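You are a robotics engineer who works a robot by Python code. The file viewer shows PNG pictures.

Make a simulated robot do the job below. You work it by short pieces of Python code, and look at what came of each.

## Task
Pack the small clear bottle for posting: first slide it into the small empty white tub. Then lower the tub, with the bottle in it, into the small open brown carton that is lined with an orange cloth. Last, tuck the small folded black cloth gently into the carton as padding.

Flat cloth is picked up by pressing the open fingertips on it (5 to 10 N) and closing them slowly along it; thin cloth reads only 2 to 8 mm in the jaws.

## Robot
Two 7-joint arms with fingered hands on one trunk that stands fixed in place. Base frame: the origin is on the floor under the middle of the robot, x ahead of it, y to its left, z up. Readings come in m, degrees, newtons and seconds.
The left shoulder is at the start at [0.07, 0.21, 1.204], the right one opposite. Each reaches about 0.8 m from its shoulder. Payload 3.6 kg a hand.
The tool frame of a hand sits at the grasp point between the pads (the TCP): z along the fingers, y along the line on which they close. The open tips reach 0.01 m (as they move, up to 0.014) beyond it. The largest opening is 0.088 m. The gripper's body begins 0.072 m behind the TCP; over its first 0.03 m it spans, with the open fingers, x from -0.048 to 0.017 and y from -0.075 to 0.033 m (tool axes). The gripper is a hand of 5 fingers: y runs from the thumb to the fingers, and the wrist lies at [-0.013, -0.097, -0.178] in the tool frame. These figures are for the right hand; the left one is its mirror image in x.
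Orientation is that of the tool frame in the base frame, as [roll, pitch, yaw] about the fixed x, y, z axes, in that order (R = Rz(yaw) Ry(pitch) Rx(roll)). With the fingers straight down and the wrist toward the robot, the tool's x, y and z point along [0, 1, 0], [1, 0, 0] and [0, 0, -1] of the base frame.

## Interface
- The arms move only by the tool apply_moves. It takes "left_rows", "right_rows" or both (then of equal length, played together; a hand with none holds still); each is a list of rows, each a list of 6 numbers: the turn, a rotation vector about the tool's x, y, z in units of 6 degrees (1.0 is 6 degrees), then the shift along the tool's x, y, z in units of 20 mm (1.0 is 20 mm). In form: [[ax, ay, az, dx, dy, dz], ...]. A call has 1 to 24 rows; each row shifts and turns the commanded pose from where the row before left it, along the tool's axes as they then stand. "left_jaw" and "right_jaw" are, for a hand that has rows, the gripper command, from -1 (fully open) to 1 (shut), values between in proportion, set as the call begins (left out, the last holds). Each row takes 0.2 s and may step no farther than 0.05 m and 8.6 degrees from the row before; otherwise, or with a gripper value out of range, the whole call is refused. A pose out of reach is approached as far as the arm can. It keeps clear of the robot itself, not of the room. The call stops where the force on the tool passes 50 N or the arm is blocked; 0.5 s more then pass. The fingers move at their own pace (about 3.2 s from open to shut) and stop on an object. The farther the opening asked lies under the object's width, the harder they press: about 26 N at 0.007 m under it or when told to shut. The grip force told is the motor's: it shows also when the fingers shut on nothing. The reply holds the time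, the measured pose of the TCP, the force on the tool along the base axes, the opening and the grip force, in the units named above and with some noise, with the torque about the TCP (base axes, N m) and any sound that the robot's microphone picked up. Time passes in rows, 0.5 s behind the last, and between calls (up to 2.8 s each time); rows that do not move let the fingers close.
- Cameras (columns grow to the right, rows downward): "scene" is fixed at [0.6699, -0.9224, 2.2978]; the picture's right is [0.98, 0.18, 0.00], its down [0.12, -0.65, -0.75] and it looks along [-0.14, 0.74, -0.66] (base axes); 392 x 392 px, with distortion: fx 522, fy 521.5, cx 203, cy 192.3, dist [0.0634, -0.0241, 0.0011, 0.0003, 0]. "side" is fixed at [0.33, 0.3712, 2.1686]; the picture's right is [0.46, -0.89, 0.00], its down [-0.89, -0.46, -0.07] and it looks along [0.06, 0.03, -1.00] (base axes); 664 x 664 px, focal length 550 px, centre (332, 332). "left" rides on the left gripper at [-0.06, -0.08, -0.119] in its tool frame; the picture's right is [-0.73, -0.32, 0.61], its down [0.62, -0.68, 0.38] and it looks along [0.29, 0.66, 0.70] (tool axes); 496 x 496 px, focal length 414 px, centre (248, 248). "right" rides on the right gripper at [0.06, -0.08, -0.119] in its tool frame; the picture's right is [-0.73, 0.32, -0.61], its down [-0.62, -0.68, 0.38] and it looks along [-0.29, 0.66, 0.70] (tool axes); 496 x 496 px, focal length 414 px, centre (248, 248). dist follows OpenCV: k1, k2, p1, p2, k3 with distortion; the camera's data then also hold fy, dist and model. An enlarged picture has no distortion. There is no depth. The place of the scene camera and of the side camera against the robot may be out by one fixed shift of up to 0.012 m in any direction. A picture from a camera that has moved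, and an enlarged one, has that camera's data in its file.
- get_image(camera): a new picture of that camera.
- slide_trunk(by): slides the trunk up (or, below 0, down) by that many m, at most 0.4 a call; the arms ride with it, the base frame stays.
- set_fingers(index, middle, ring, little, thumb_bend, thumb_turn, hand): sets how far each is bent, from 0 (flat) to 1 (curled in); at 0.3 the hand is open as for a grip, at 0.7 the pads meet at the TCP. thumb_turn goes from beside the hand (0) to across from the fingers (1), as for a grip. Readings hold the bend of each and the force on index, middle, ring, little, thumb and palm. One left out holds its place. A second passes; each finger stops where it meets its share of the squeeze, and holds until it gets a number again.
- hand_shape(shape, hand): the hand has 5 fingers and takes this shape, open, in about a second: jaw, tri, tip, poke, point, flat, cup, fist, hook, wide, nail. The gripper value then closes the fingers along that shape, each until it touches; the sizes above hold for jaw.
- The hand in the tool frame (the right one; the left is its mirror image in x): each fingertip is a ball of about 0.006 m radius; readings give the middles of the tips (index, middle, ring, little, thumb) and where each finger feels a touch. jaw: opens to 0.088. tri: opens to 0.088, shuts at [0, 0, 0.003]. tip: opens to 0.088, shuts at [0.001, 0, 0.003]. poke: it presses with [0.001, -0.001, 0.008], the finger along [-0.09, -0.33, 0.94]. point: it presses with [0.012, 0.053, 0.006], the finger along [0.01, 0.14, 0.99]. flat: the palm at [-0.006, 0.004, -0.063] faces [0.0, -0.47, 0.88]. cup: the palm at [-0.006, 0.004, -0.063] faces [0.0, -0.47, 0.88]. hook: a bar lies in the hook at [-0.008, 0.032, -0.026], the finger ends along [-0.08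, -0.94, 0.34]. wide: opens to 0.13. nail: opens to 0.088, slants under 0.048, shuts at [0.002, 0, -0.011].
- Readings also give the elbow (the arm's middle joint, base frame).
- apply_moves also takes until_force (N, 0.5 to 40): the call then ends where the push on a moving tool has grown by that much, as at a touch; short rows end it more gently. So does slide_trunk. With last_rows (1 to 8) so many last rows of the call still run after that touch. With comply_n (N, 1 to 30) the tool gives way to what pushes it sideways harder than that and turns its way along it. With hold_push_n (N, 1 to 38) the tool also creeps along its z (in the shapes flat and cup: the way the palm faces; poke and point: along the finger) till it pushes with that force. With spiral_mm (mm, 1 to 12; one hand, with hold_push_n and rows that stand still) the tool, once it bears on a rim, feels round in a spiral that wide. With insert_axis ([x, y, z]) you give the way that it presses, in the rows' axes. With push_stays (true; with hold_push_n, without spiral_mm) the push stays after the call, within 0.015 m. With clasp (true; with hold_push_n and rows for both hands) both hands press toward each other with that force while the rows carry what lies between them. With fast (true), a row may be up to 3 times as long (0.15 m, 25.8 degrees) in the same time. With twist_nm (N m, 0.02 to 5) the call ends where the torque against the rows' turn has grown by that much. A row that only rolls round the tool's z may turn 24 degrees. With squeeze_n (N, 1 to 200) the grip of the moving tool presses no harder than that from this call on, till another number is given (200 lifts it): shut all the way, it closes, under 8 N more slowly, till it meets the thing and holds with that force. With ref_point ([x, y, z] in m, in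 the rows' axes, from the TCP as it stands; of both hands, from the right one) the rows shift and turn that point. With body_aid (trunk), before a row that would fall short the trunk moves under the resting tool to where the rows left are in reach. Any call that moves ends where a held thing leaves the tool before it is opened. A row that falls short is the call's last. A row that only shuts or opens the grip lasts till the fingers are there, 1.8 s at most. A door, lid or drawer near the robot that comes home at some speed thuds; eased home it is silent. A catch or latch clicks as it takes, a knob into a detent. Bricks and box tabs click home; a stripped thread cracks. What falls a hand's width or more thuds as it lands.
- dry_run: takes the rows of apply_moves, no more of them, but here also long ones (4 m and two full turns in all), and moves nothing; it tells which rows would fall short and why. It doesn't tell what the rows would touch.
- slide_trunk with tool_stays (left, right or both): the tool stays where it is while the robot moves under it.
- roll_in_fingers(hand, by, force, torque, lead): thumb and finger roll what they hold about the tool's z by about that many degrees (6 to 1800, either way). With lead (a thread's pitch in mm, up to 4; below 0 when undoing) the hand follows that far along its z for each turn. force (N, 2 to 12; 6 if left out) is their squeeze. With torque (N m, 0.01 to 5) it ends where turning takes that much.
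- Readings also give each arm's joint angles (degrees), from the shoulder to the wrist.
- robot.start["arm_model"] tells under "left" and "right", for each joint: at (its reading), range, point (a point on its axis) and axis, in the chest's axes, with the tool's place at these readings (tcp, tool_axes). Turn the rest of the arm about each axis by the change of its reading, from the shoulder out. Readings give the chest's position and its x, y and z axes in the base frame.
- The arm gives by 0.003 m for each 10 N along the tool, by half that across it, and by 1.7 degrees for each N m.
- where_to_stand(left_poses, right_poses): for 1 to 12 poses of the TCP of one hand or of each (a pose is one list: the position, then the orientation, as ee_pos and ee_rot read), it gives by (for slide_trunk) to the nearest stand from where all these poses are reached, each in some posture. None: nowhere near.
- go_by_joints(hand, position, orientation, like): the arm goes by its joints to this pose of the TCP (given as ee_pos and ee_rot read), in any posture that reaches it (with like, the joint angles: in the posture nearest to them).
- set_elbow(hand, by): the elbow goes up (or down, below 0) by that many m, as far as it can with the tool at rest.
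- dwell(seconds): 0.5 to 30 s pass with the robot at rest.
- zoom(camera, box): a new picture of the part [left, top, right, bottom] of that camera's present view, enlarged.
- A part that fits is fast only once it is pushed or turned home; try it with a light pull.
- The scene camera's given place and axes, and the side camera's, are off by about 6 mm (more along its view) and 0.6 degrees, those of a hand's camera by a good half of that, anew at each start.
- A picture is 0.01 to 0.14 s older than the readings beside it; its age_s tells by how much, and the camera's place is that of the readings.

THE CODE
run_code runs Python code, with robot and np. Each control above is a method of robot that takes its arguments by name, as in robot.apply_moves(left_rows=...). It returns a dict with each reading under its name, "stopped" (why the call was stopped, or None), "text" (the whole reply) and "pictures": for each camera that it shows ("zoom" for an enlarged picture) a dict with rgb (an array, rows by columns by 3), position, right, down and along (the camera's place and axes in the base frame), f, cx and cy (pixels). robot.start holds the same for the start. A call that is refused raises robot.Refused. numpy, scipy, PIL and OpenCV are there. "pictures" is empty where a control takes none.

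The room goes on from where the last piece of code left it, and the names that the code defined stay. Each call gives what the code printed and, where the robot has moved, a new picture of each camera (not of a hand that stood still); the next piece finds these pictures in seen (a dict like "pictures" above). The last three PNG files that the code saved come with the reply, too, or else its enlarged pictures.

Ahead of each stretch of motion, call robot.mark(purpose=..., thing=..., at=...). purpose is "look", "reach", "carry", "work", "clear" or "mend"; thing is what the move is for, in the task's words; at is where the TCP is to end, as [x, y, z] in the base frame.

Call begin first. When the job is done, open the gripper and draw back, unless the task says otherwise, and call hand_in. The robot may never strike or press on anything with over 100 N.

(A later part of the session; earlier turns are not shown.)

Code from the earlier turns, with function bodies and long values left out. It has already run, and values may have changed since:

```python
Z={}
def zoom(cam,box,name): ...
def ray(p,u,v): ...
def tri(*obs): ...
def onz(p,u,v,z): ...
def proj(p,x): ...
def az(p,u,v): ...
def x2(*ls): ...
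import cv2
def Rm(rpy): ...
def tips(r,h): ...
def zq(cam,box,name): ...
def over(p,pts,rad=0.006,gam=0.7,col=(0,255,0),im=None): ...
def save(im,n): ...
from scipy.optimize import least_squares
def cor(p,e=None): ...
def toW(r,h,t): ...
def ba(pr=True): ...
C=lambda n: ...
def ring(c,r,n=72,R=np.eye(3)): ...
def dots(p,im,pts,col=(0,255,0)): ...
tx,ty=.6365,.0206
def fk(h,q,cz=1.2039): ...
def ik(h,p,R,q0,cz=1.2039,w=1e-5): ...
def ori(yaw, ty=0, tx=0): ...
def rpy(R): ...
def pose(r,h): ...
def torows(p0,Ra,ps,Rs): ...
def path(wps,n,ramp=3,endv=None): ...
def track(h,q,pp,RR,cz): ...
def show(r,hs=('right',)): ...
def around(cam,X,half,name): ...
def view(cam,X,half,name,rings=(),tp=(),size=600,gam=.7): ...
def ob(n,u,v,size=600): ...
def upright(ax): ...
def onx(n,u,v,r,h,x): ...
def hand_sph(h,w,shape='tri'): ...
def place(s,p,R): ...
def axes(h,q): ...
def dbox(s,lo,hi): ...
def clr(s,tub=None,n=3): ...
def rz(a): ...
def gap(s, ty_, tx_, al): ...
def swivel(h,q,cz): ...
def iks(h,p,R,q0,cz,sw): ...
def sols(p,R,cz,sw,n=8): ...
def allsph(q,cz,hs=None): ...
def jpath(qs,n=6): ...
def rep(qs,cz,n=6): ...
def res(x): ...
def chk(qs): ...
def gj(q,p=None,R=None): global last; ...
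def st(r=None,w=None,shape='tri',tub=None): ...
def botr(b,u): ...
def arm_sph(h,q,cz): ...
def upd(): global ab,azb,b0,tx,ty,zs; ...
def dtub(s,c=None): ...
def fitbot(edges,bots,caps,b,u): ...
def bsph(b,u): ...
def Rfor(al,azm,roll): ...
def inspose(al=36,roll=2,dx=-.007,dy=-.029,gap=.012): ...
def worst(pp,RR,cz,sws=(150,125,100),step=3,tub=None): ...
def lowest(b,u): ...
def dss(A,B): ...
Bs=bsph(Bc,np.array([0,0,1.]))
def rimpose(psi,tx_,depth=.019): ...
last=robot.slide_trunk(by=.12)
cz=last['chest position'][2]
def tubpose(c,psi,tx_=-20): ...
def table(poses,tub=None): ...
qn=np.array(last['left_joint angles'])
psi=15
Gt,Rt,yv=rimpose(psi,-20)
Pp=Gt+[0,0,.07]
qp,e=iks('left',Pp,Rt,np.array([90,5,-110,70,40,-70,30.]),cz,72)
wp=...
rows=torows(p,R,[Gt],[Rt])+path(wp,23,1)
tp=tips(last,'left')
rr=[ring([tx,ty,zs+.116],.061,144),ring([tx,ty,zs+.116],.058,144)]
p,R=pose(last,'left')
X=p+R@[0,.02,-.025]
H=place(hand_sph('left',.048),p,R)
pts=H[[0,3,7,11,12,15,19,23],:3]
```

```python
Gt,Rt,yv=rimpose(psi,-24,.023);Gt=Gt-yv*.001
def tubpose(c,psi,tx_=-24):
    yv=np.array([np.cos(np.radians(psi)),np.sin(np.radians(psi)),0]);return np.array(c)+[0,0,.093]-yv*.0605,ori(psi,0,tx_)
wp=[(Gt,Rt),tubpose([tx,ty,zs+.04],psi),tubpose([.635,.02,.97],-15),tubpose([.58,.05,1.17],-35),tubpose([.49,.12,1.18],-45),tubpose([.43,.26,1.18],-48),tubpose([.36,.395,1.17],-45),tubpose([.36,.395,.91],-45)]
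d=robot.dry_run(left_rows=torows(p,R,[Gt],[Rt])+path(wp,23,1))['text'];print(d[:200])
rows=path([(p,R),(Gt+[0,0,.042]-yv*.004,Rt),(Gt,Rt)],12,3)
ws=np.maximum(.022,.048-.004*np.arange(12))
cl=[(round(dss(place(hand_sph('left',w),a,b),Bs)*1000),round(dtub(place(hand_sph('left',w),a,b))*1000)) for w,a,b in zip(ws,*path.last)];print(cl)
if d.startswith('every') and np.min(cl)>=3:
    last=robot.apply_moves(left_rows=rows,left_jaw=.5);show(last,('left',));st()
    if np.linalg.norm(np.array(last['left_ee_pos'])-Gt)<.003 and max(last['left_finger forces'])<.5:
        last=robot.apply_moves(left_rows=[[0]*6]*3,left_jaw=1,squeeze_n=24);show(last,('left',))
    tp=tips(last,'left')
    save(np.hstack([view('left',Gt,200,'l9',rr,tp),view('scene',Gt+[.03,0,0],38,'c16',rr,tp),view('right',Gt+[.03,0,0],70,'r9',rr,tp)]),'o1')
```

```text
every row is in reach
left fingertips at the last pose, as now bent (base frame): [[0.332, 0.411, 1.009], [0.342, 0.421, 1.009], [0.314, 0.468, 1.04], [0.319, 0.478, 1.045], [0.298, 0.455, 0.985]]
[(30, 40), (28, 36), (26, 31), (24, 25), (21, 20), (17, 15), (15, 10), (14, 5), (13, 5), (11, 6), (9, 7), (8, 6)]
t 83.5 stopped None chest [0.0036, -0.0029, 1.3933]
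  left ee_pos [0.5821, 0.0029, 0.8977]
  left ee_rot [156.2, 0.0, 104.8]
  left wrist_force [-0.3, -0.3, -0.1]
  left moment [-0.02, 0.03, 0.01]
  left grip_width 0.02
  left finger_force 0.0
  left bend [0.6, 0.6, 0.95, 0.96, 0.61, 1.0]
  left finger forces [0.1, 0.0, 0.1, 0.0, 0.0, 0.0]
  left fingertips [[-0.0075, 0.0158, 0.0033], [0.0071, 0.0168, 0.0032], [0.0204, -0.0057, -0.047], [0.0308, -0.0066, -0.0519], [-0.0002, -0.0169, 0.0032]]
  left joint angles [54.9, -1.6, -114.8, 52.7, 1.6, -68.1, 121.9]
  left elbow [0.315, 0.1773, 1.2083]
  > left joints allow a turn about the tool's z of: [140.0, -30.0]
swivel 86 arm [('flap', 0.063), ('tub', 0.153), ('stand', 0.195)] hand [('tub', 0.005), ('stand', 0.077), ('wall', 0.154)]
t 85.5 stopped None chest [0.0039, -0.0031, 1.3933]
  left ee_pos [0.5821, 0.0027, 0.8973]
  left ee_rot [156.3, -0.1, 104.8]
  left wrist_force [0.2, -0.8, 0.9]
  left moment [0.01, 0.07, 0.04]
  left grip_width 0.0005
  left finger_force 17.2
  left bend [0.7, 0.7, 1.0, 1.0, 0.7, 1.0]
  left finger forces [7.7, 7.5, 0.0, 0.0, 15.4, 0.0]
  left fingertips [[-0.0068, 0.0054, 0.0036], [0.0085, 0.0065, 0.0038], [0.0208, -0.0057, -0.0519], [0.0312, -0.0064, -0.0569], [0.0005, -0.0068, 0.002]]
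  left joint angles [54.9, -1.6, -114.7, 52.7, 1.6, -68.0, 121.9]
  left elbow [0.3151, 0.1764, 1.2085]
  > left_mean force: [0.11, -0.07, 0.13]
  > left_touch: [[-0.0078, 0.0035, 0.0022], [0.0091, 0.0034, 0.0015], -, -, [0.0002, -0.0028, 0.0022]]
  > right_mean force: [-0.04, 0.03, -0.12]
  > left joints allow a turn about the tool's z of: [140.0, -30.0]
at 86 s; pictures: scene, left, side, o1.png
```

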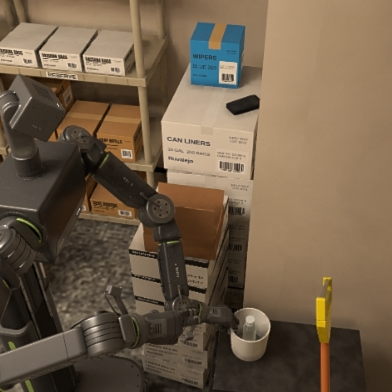

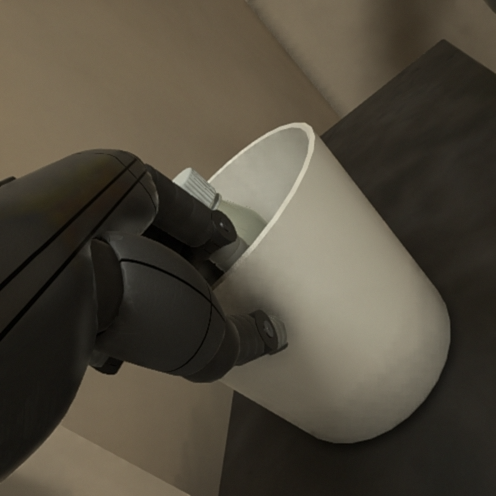

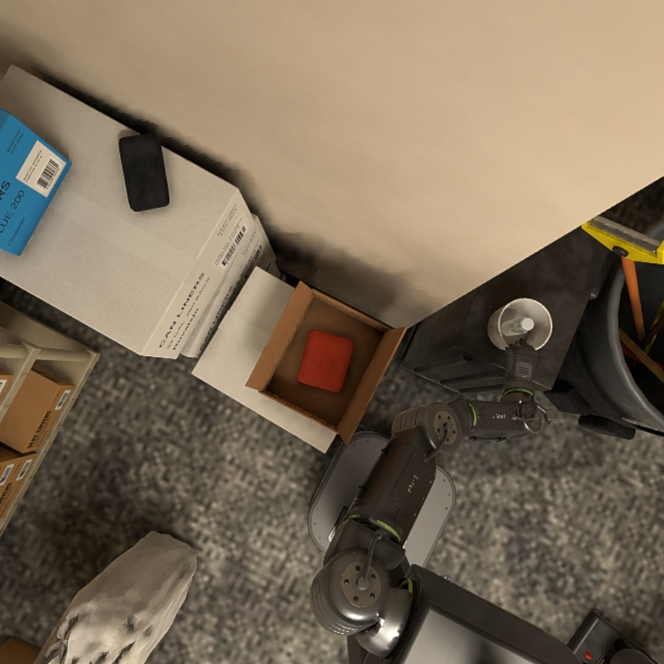

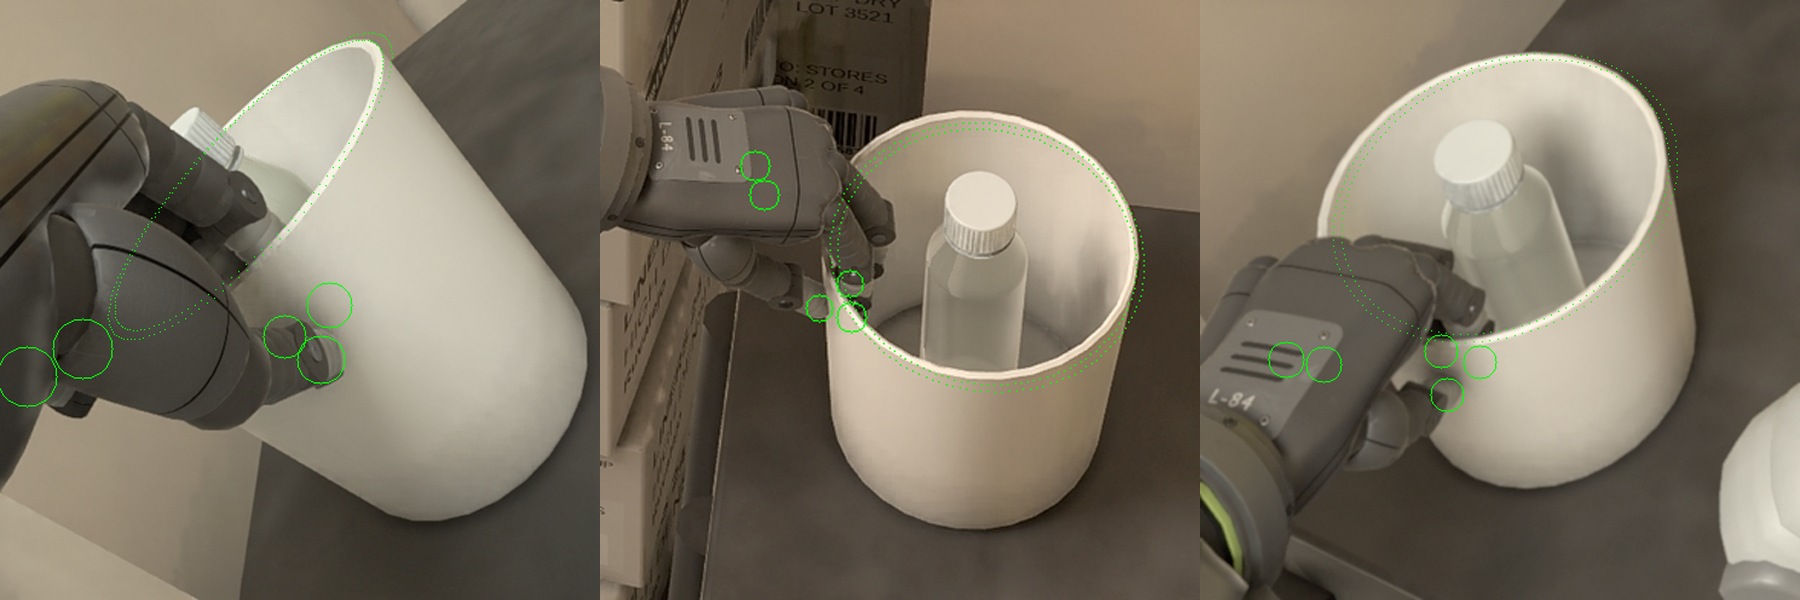

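```python
robot.mark(purpose='carry',thing='small white tub with the bottle',at=[0.318,0.437,1.003])
p,R=pose(last,'left');l_prev=Z['l9']['rgb'].copy()
last=robot.apply_moves(left_rows=path([(p,R),(p+[0,0,.015],R)],5,2)+[[0]*6]*3);show(last,('left',));st()
tp=tips(last,'left');X=pose(last,'left')[0]
save(np.hstack([view('side',X+[.05,0,0],50,'s14',[],tp),view('scene',X+[.04,0,-.01],38,'c16',[],tp),view('right',X+[.04,0,-.01],70,'r9',[],tp)]),'o1')
```

```text
t 87.2 stopped None chest [0.0041, -0.0029, 1.3936]
  left ee_pos [0.5801, 0.0022, 0.9119]
  left ee_rot [156.4, -0.1, 104.8]
  left wrist_force [-0.1, 1.0, -2.2]
  left moment [0.03, 0.09, 0.01]
  left grip_width 0.0
  left finger_force 23.6
  left bend [0.71, 0.68, 1.0, 1.0, 0.7, 1.0]
  left finger forces [10.2, 11.3, 0.0, 0.1, 21.5, 0.0]
  left fingertips [[-0.0059, 0.0045, 0.0024], [0.0067, 0.007, 0.0046], [0.021, -0.0034, -0.0549], [0.0311, -0.0053, -0.0591], [0.0019, -0.0056, 0.002]]
  left joint angles [54.7, 1.0, -110.0, 57.6, -0.8, -70.6, 118.4]
  left elbow [0.3164, 0.1879, 1.2076]
  > left_mean force: [0.15, 0.52, -1.69]
  > left_touch: [[-0.0068, 0.0015, 0.0011], [0.0082, 0.0051, 0.0034], -, -, [0.0011, -0.0016, 0.0033]]
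  > right_mean force: [-0.11, -0.29, 0.17]
  > left joints allow a turn about the tool's z of: [140.0, -40.0]
swivel 91 arm [('flap', 0.052), ('tub', 0.161), ('cR', 0.197)] hand [('tub', -0.004), ('stand', 0.095), ('wall', 0.155)]
at 87 s; pictures: scene, left, side, o1.png
```

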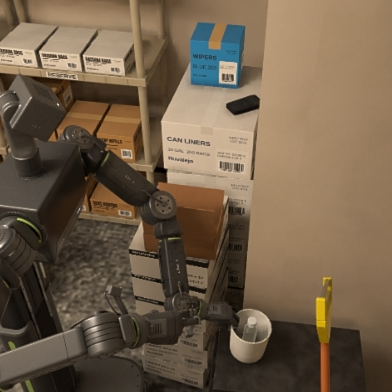

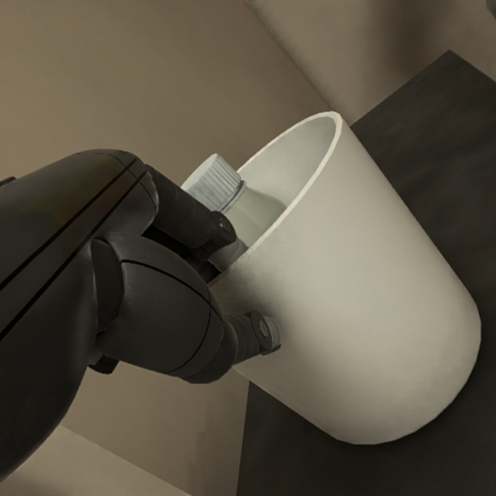

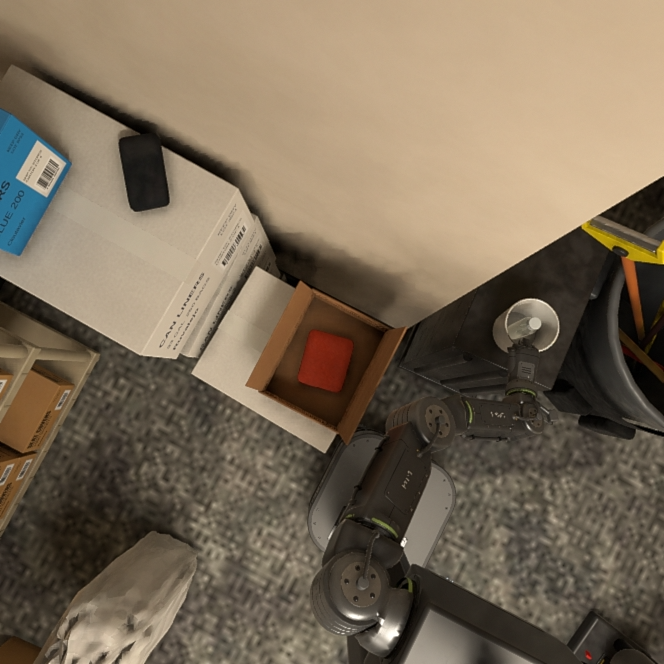

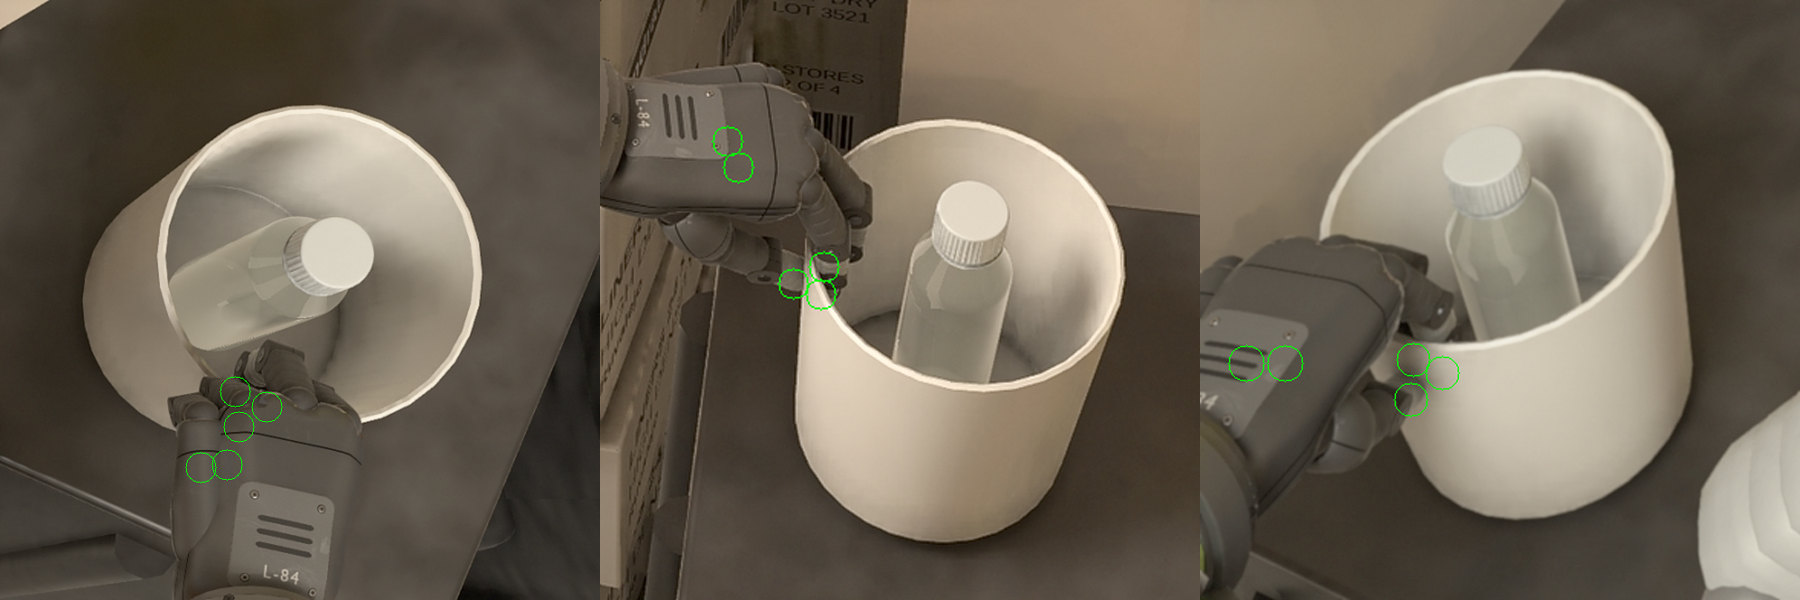

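```python
def frame(u):
    e1=np.cross([0,1,0],u);e1/=np.linalg.norm(e1);return np.c_[e1,np.cross(u,e1),u]
def fittub(rim,base,b,u):
    def f(x):
        u=np.r_[x[3:],1];u/=np.linalg.norm(u);o=[]
        for L,h,r_ in((rim,.116,.0612),(base,.002,.0545)):
            c=x[:3]+u*h
            for e in L:
                a,d=ray(*e);y=a+d*((c-a)@u)/(d@u);o.append(np.linalg.norm(y-c)-r_)
        return np.array(o)
    s=least_squares(f,np.r_[b,u[:2]/u[2]]);u=np.r_[s.x[3:],1];u/=np.linalg.norm(u)
    print('res',(np.abs(s.fun).max()*1000).round(1),'base',s.x[:3].round(4),'axis',u.round(3),'tilt',np.degrees(np.arccos(u[2])).round(1),'lowest',(s.x[2]-.053*np.sqrt(1-u[2]**2)).round(4));return s.x[:3],u
def tubr(b,u):return [ring(b+u*.116,.0612,144,frame(u)),ring(b+u*.002,.0545,144,frame(u))]
tb,tu=fittub([ob('s14',315,105),ob('s14',481,270),ob('s14',159,255),ob('s14',430,390),ob('c16',350,120),ob('c16',524,265),ob('c16',380,390),ob('r9',340,70),ob('r9',473,175),ob('r9',121,225),ob('r9',260,350)],
[ob('s14',84,295),ob('s14',120,390),ob('c16',325,542),ob('c16',230,503),ob('c16',430,497),ob('r9',320,518),ob('r9',450,465)],np.array([tx,ty,zs]),np.array([0,0,1.]))
p,R=pose(last,'left');print(R.T@(tb-p),R.T@tu)
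```

```text
res 2.0 base [0.6303 0.006  0.8202] axis [0.082 0.035 0.996] tilt 5.1 lowest 0.8154
[-0.00929191  0.00861781  0.10386911] [ 0.01453395  0.47936    -0.87749801]
at 87 s; pictures: none, as the robot has not moved
```

```python
tbT,tuT=R.T@(tb-p),R.T@tu
def tp_(c,psi):
    R1=ori(psi,0,-28);R1=upright(R1@tuT)@R1;return np.array(c,float)-R1@tbT,R1
l_prev=seen['left']['rgb'].copy()
wp1=[(p,R),tp_([.635,.012,.87],10),tp_([.63,.02,.99],-16)]
wp2=[tp_([.58,.045,1.16],-35),tp_([.48,.12,1.18],-42),tp_([.42,.26,1.18],-45),tp_([.36,.395,1.17],-40),tp_([.36,.395,.91],-40)]
rows=path(wp1,16,4);print(path.mx,worst(*path.last,cz,(115,100,85),2))
d=robot.dry_run(left_rows=path(wp1+wp2,24,1))['text'];print(d[:200])
if d.startswith('every'):
    last=robot.apply_moves(left_rows=rows);show(last,('left',));st()
    tp=tips(last,'left');p,R=pose(last,'left');rr=tubr(p+R@tbT,R@tuT);X=p+R@tbT+[0,0,.08]
    save(np.hstack([view('side',X,60,'s14',rr,tp),view('scene',X,42,'c16',rr,tp),cv2.resize(cv2.absdiff(l_prev,robot.get_image(camera='left')['pictures']['left']['rgb']),(600,600))]),'o1')
```

```text
(np.float64(0.014), np.float64(2.8)) [(115, ('flap', -0.017), 72, np.float64(0.0)), (100, ('flap', 0.014), 74, np.float64(0.0)), (85, ('flap', 0.05), 75, np.float64(0.0))]
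every row is in reach
left fingertips at the last pose, as now bent (base frame): [[0.32, 0.429, 0.994], [0.329, 0.437, 0.994], [0.309, 0.472, 1.04], [0.313, 0.482, 1.044], [0.318, 0.441, 0.99]]
t 91.0 stopped None chest [0.0037, -0.0005, 1.392]
  left ee_pos [0.5753, 0.0444, 1.0765]
  left ee_rot [151.1, -0.6, 74.2]
  left wrist_force [0.1, 0.2, -2.9]
  left moment [0.01, 0.13, 0.0]
  left grip_width 0.0
  left finger_force 24.3
  left bend [0.7, 0.7, 1.0, 1.0, 0.7, 1.0]
  left finger forces [11.9, 11.5, 0.0, 0.1, 23.8, 0.1]
  left fingertips [[-0.0063, 0.0059, 0.0027], [0.0069, 0.0052, 0.0021], [0.021, -0.0034, -0.0549], [0.0311, -0.0053, -0.0591], [-0.0003, -0.0061, 0.0019]]
  left joint angles [79.6, 31.3, -116.0, 104.3, -6.3, -57.1, 107.8]
  left elbow [0.3401, 0.3487, 1.3317]
  > left_touch: [[-0.0084, 0.0035, 0.0023], [0.0083, 0.0022, 0.0018], -, -, [-0.0007, -0.0035, 0.0029]]
  > left joints allow a turn about the tool's z of: [330.0, -30.0]
swivel 76 arm [('flap', 0.085), ('wall', 0.165), ('cR', 0.24)] hand [('wall', 0.108), ('tub', 0.144), ('flap', 0.15)]
at 91 s; pictures: scene, left, side, o1.png
```

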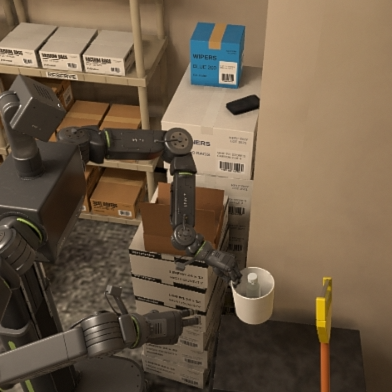

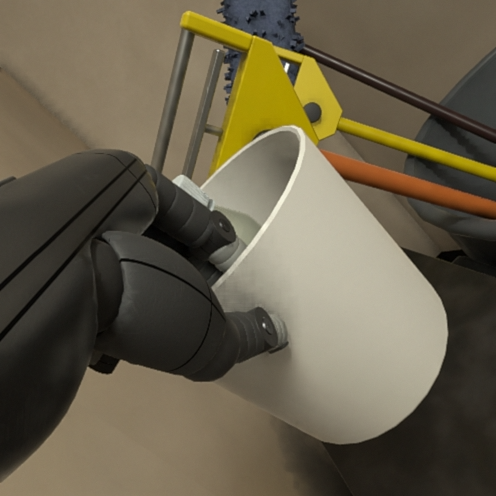

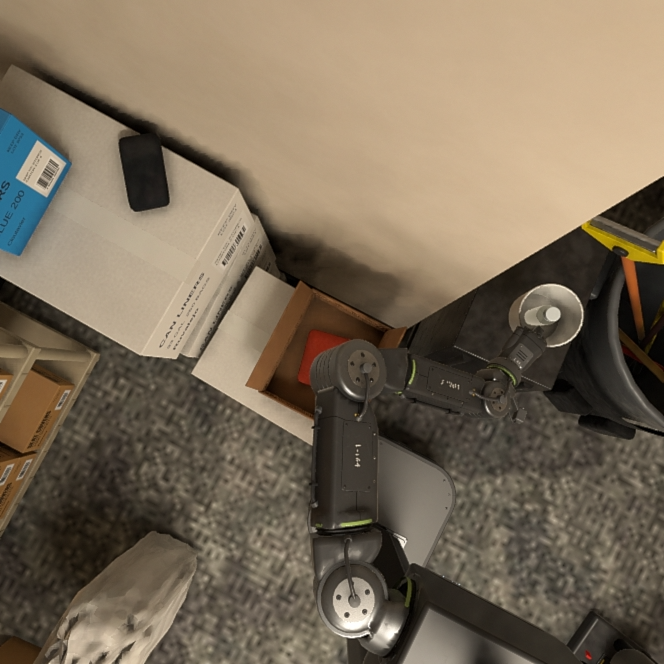

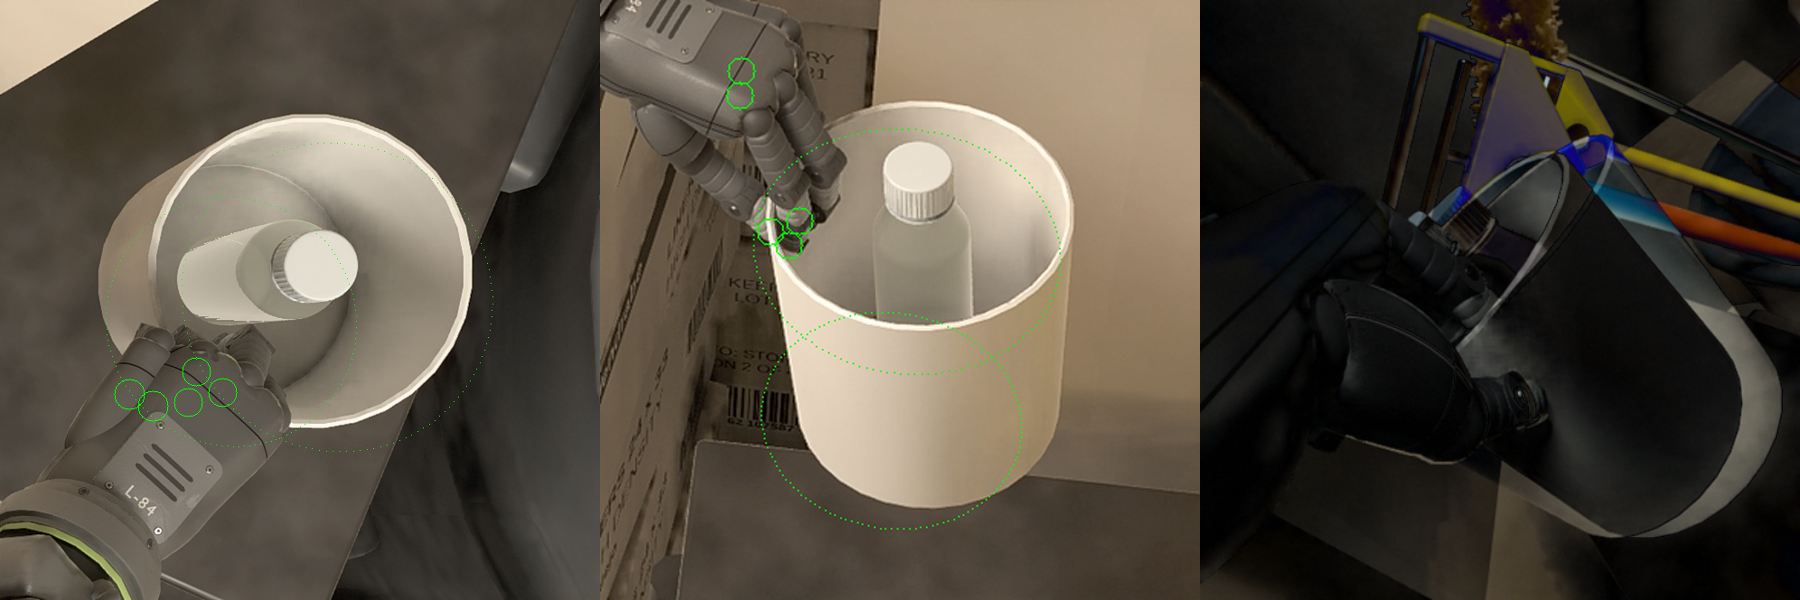

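```python
tb,tu=fittub([ob('s14',312,114),ob('s14',472,270),ob('s14',148,260),ob('s14',315,428),ob('s14',420,385),ob('c16',320,101),ob('c16',474,210),ob('c16',320,330),ob('c16',180,260)],
[ob('s14',99,280),ob('s14',125,205),ob('c16',335,508),ob('c16',235,477),ob('c16',430,472)],p+R@tbT,R@tuT)
print(R.T@(tb-p),R.T@tu)
tbT0,tuT0=tbT,tuT;tbT1,tuT1=R.T@(tb-p),R.T@tu
tbT=.35*tbT0+.65*tbT1;tuT=.35*tuT0+.65*tuT1;tuT/=np.linalg.norm(tuT)
def tsph(b,u):return np.array([np.r_[x,.001] for r_ in tubr(b,u) for x in r_[::6]])
q=C('s2');oc=tri((q,257,236),(C('l2'),449,272),(C('l6'),868-496,182));print(oc)
OC=np.array([onz(q,*u,.908) for u in [(252,230),(394,268),(352,438),(212,399)]]);print(OC,OC.mean(0))
wp=[(p,R),tp_([.59,.035,1.11],-30),tp_([.50,.10,1.175],-40),tp_([.42,.25,1.185],-44),tp_([.362,.398,1.165],-42),tp_([.36,.40,1.10],-40)]
rows=path(wp,40,5);print(path.mx)
for a,b in list(zip(*path.last))[::3]:print(a.round(3),clr(tsph(a+b@tbT0,b@tuT0),n=2),clr(tsph(a+b@tbT1,b@tuT1),n=2),clr(place(hand_sph('left',0),a,b),n=1))
print(robot.dry_run(left_rows=path(wp+[tp_([.36,.395,.905],-40)],24,1))['text'][:200])
```

```text
res 1.7 base [0.6435 0.0294 0.9931] axis [-0.101  0.063  0.993] tilt 6.8 lowest 0.9868
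[0.0032216  0.02069865 0.10671962] [ 0.04352537  0.37937751 -0.92421764]
(array([0.4025, 0.4564, 0.8951]), [0.0003, 0.001, 0.0007])
[[0.4039 0.4611 0.908 ]
 [0.4266 0.3554 0.908 ]
 [0.3019 0.3263 0.908 ]
 [0.2804 0.4302 0.908 ]] [0.3532  0.39325 0.908  ]
(np.float64(0.024), np.float64(2.1))
[0.575 0.044 1.08 ] [('tub', 0.072), ('wall', 0.117)] [('tub', 0.069), ('wall', 0.102)] [('wall', 0.108)]
[0.57  0.046 1.113] [('tub', 0.104), ('wall', 0.119)] [('tub', 0.102), ('wall', 0.104)] [('wall', 0.107)]
[0.554 0.054 1.167] [('wall', 0.117), ('tub', 0.154)] [('wall', 0.102), ('mop', 0.15)] [('wall', 0.104)]
[0.532 0.067 1.208] [('wall', 0.111), ('mop', 0.181)] [('wall', 0.096), ('mop', 0.174)] [('wall', 0.102)]
[0.495 0.095 1.243] [('wall', 0.097), ('flap', 0.17)] [('wall', 0.081), ('flap', 0.171)] [('wall', 0.102)]
[0.457 0.133 1.264] [('wall', 0.088), ('flap', 0.133)] [('wall', 0.073), ('flap', 0.132)] [('wall', 0.117)]
[0.429 0.176 1.269] [('wall', 0.086), ('flap', 0.095)] [('wall', 0.072), ('flap', 0.092)] [('wall', 0.14)]
[0.404 0.227 1.273] [('flap', 0.057), ('wall', 0.096)] [('flap', 0.055), ('wall', 0.084)] [('flap', 0.13)]
[0.381 0.28  1.274] [('flap', 0.045), ('wall', 0.118)] [('flap', 0.045), ('wall', 0.108)] [('flap', 0.123)]
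[0.356 0.339 1.273] [('flap', 0.039), ('wall', 0.142)] [('flap', 0.044), ('wall', 0.132)] [('flap', 0.129)]
[0.332 0.403 1.266] [('flap', 0.035), ('wall', 0.166)] [('flap', 0.043), ('wall', 0.156)] [('flap', 0.152)]
[0.317 0.436 1.255] [('flap', 0.05), ('flapL', 0.148)] [('flap', 0.055), ('flapL', 0.146)] [('flap', 0.166)]
[0.314 0.436 1.214] [('flap', 0.046), ('flapL', 0.108)] [('flap', 0.048), ('flapL', 0.105)] [('flap', 0.142)]
[0.314 0.436 1.189] [('flap', 0.046), ('flapL', 0.086)] [('flap', 0.048), ('flapL', 0.083)] [('flap', 0.132)]
every row is in reach
left fingertips at the last pose, as now bent (base frame): [[0.316, 0.422, 0.995], [0.324, 0.432, 0.995], [0.307, 0.463, 1.044], [0.311, 0.472, 1.048], [0.311, 0.434, 0.991]]
at 91 s; pictures: scene, side
```

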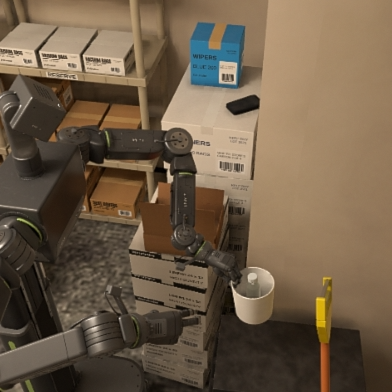

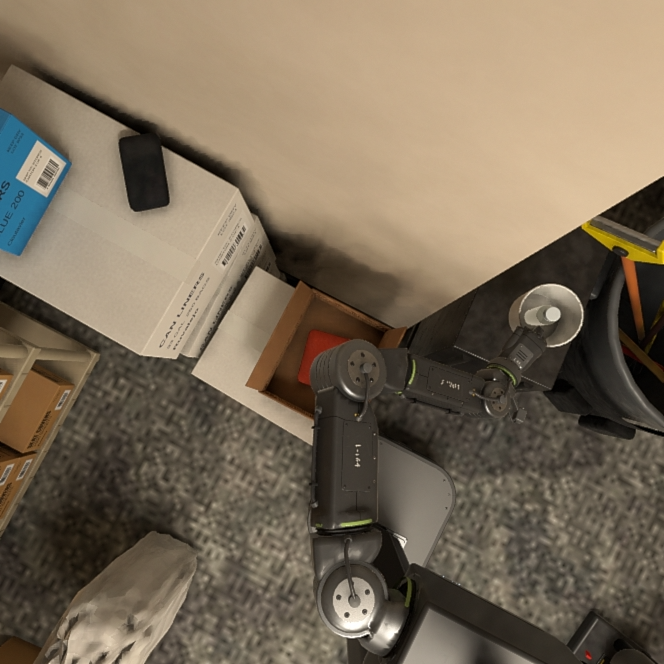

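```python
rows=path(wp,24,5);d=robot.dry_run(left_rows=rows)['text'];print(path.mx,d[:80])
if d.startswith('every'):
    last=robot.apply_moves(left_rows=rows);show(last,('left',));st()
    tp=tips(last,'left');p,R=pose(last,'left');rr=tubr(p+R@tbT,R@tuT);X=p+R@tbT+[0,0,.06]
    save(np.hstack([view('side',X,85,'s14',rr,tp),view('scene',X,42,'c16',rr,tp),view('left',X,200,'l9',rr,tp)]),'o1')
```

```text
(np.float64(0.044), np.float64(3.9)) every row is in reach
left fingertips at the last pose, as now bent (base frame)
t 97.2 stopped None chest [0.0021, 0.0006, 1.3945]
  left ee_pos [0.3119, 0.4354, 1.1894]
  left ee_rot [155.4, -2.2, 50.1]
  left wrist_force [1.6, -0.2, -1.3]
  left moment [0.09, 0.07, -0.03]
  left grip_width 0.0
  left finger_force 24.2
  left bend [0.7, 0.7, 1.0, 1.0, 0.7, 1.0]
  left finger forces [11.7, 12.2, 0.0, 0.1, 22.7, 0.0]
  left fingertips [[-0.0063, 0.0059, 0.0027], [0.008, 0.0066, 0.003], [0.021, -0.0034, -0.0549], [0.0311, -0.0053, -0.0591], [0.0016, -0.0061, 0.0023]]
  left joint angles [124.1, 133.7, -116.9, 116.2, 120.7, -62.9, -64.0]
  left elbow [-0.0828, 0.451, 1.2751]
  > left_touch: [[-0.0063, 0.0036, 0.0022], [0.0081, 0.003, 0.0023], -, -, [0.001, -0.0019, 0.0026]]
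  > left joints allow a turn about the tool's z of: [130.0, -50.0]
swivel 109 arm [('canl', 0.146), ('flapL', 0.241), ('flap', 0.25)] hand [('flap', 0.131), ('canl', 0.151), ('flapL', 0.161)]
at 97 s; pictures: scene, left, side, o1.png
```

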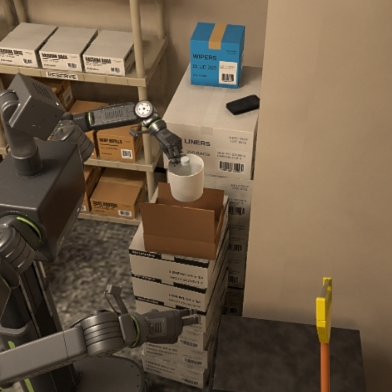

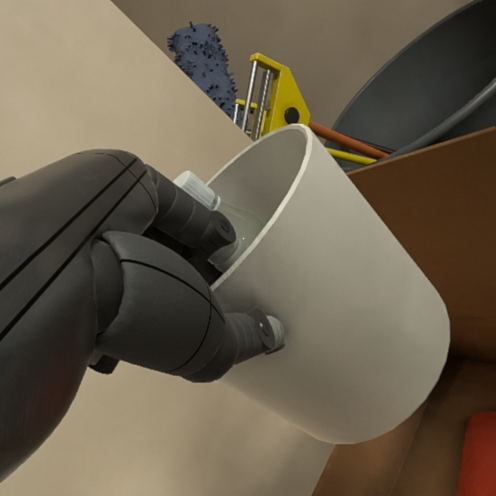

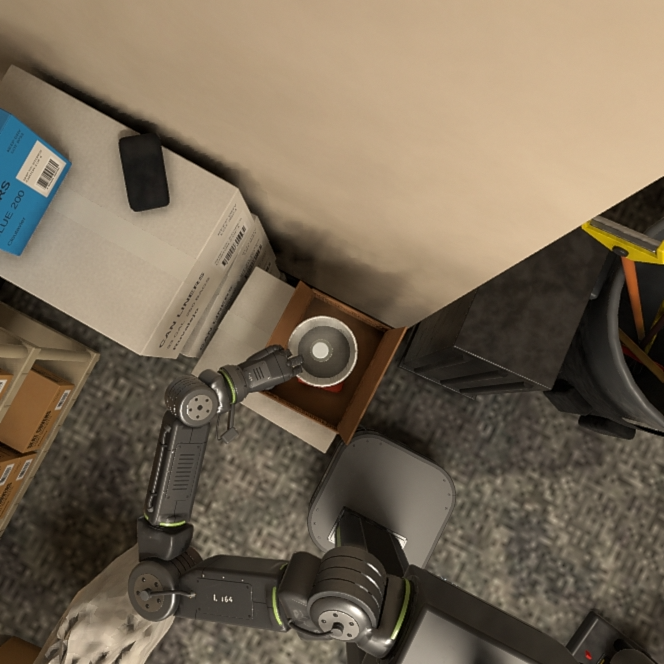

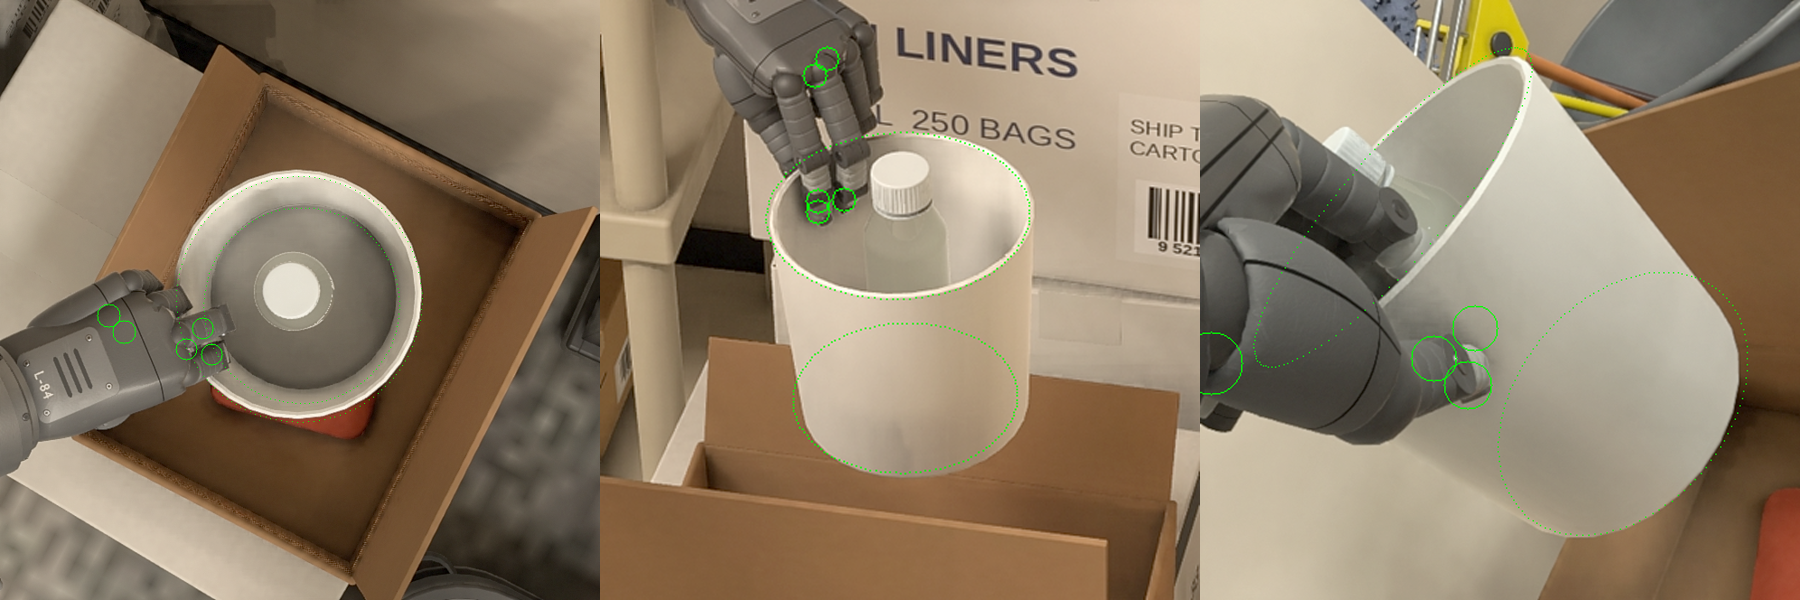

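```python
tb,tu=fittub([ob('s14',300,170),ob('s14',421,295),ob('s14',176,285),ob('s14',305,418),ob('c16',320,133),ob('c16',434,215),ob('c16',300,299),ob('c16',169,220)],
[ob('c16',305,477),ob('c16',222,440),ob('c16',400,448),ob('l9',385,537),ob('l9',538,375),ob('l9',490,475)],p+R@tbT,R@tuT)
tbT,tuT=R.T@(tb-p),R.T@tu;print(tbT,tuT)
TC=np.array([.379,.394])
wp=[(p,R),tp_([.376,.395,1.02],-40),tp_([*TC,.928],-40)]
rows=path(wp,13,4);d=robot.dry_run(left_rows=rows)['text'];print(path.mx,d[:80],worst(*path.last,cz,(125,109,90),4))
a,b=tp_([*TC,.895],-40);print(clr(place(hand_sph('left',.02),a,b)),clr(tsph(a+b@tbT,b@tuT)))
robot.mark(purpose='carry',thing='small white tub with the bottle',at=[float(v) for v in a])
if d.startswith('every'):
    last=robot.apply_moves(left_rows=rows);show(last,('left',));st()
    tp=tips(last,'left');p,R=pose(last,'left');rr=tubr(p+R@tbT,R@tuT);X=p+R@tbT+[0,0,.06]
    save(np.hstack([view('side',X,85,'s14',rr,tp),view('scene',X,42,'c16',rr,tp),view('left',X,200,'l9',rr,tp)]),'o1')
```

```text
res 1.9 base [0.3651 0.4009 1.0981] axis [-0.046 -0.004  0.999] tilt 2.6 lowest 1.0956
[0.00417477 0.01910582 0.10945916] [ 0.0059294   0.38654932 -0.92224968]
(np.float64(0.018), np.float64(0.6)) every row is in reach
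left fingertips at the last pose, as now bent (base frame) [(125, ('flapL', 0.077), 76, np.float64(0.0)), (109, ('flapL', 0.078), 63, np.float64(0.0)), (90, ('flapL', 0.078), 57, np.float64(0.002))]
[('flapL', 0.017), ('cL', 0.041), ('cNear', 0.075)] [('stack', 0.009), ('flapL', 0.034), ('flap', 0.035)]
t 100.3 stopped None chest [0.0025, 0.0004, 1.3932]
  left ee_pos [0.3328, 0.4282, 1.0217]
  left ee_rot [157.1, -0.3, 49.8]
  left wrist_force [-0.3, 0.0, -2.1]
  left moment [0.04, 0.09, 0.0]
  left grip_width 0.0
  left finger_force 23.7
  left bend [0.7, 0.71, 1.0, 1.0, 0.7, 1.0]
  left finger forces [10.8, 10.1, 0.1, 0.0, 22.9, 0.1]
  left fingertips [[-0.0063, 0.0059, 0.0027], [0.0072, 0.0045, 0.0034], [0.021, -0.0034, -0.0549], [0.0311, -0.0053, -0.0591], [-0.0016, -0.0059, 0.0028]]
  left joint angles [140.7, 137.1, -146.8, 98.3, 113.0, -57.5, -81.7]
  left elbow [-0.045, 0.4313, 1.209]
  > left_touch: [[-0.007, 0.0031, 0.0021], [0.0085, 0.0011, 0.0018], -, -, [-0.0018, -0.0022, 0.0029]]
  > left joints allow a turn about the tool's z of: [20.0, -60.0]
swivel 108 arm [('flapL', 0.077), ('canl', 0.09), ('cL', 0.133)] hand [('flapL', 0.035), ('cL', 0.067), ('cNear', 0.1)]
at 100 s; pictures: scene, left, side, o1.png
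```

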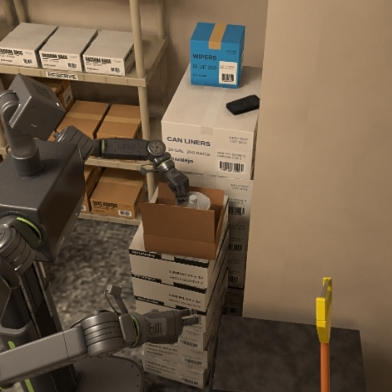

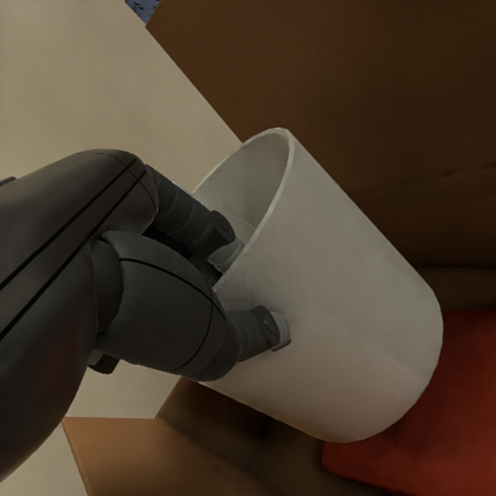

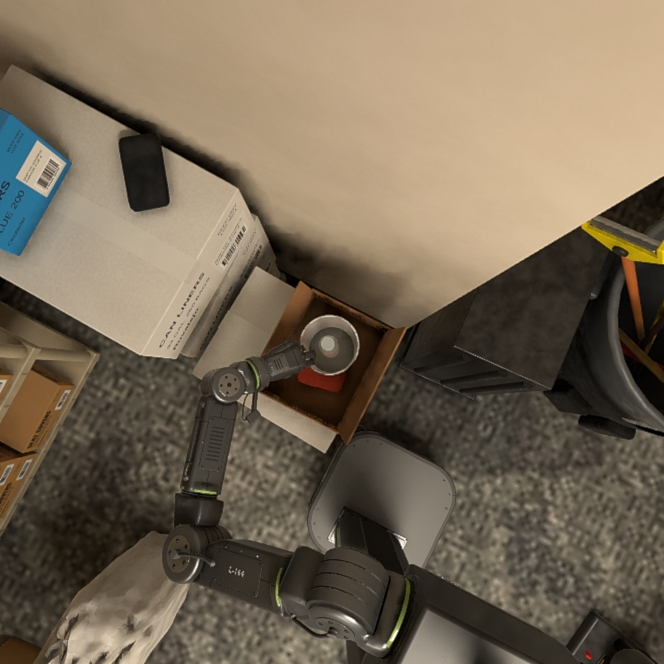

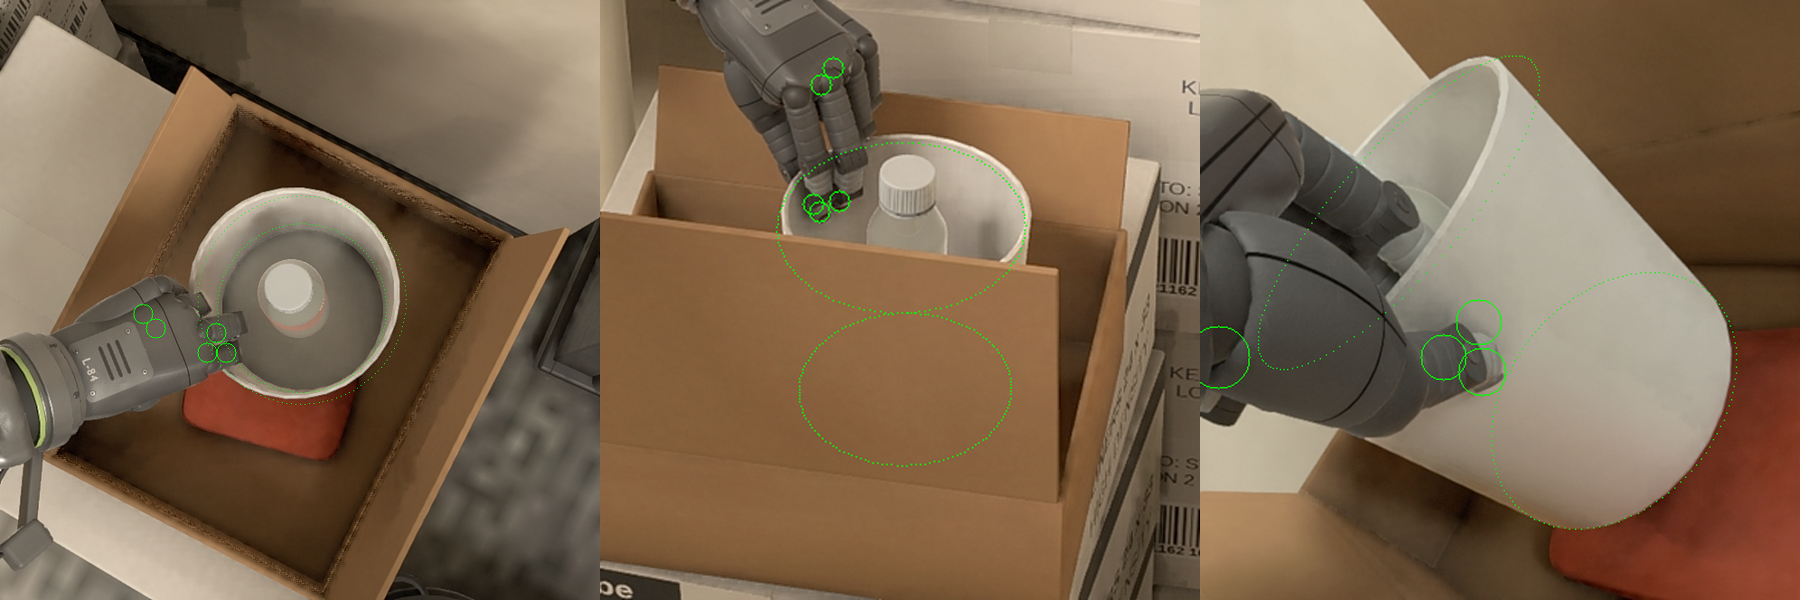

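```python
last=robot.slide_trunk(by=-.042,until_force=1.8);show(last,('left',));st()
tp=tips(last,'left');p,R=pose(last,'left');rr=tubr(p+R@tbT,R@tuT);X=p+R@tbT+[0,0,.06];print(p+R@tbT)
save(np.hstack([view('side',X,85,'s14',rr,tp),view('scene',X,42,'c16',rr,tp),view('left',X,200,'l9',rr,tp)]),'o1')
```

```text
t 103.0 stopped the force on the tool changed by as much as was asked; the commanded pose is now the measured one chest [0.0012, 0.0015, 1.3605]
  left ee_pos [0.3335, 0.4274, 0.9895]
  left ee_rot [157.1, -0.3, 49.8]
  left wrist_force [0.1, 0.6, -1.0]
  left moment [0.07, 0.11, 0.01]
  left grip_width 0.0
  left finger_force 24.5
  left bend [0.7, 0.7, 1.0, 1.0, 0.71, 1.0]
  left finger forces [14.3, 10.2, 0.0, 0.0, 22.8, 0.1]
  left fingertips [[-0.006, 0.0044, 0.0034], [0.0064, 0.0056, 0.0035], [0.021, -0.0034, -0.0549], [0.0311, -0.0053, -0.0591], [-0.0026, -0.0042, 0.0019]]
  left joint angles [140.7, 137.0, -146.8, 98.3, 113.0, -57.4, -81.6]
  left elbow [-0.0436, 0.43, 1.1803]
  > left_touch: [[-0.0065, 0.0028, 0.0017], [0.006, 0.0019, 0.0016], -, -, [-0.0023, -0.0011, 0.0031]]
  > stopped: the force on the tool changed by as much as was asked; the commanded pose is now the measured one
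swivel 108 arm [('flapL', 0.045), ('canl', 0.091), ('cL', 0.102)] hand [('flapL', 0.019), ('cL', 0.047), ('cNear', 0.079)]
[0.38248556 0.39210999 0.89612549]
at 103 s; pictures: scene, right, left, side, o1.png
```

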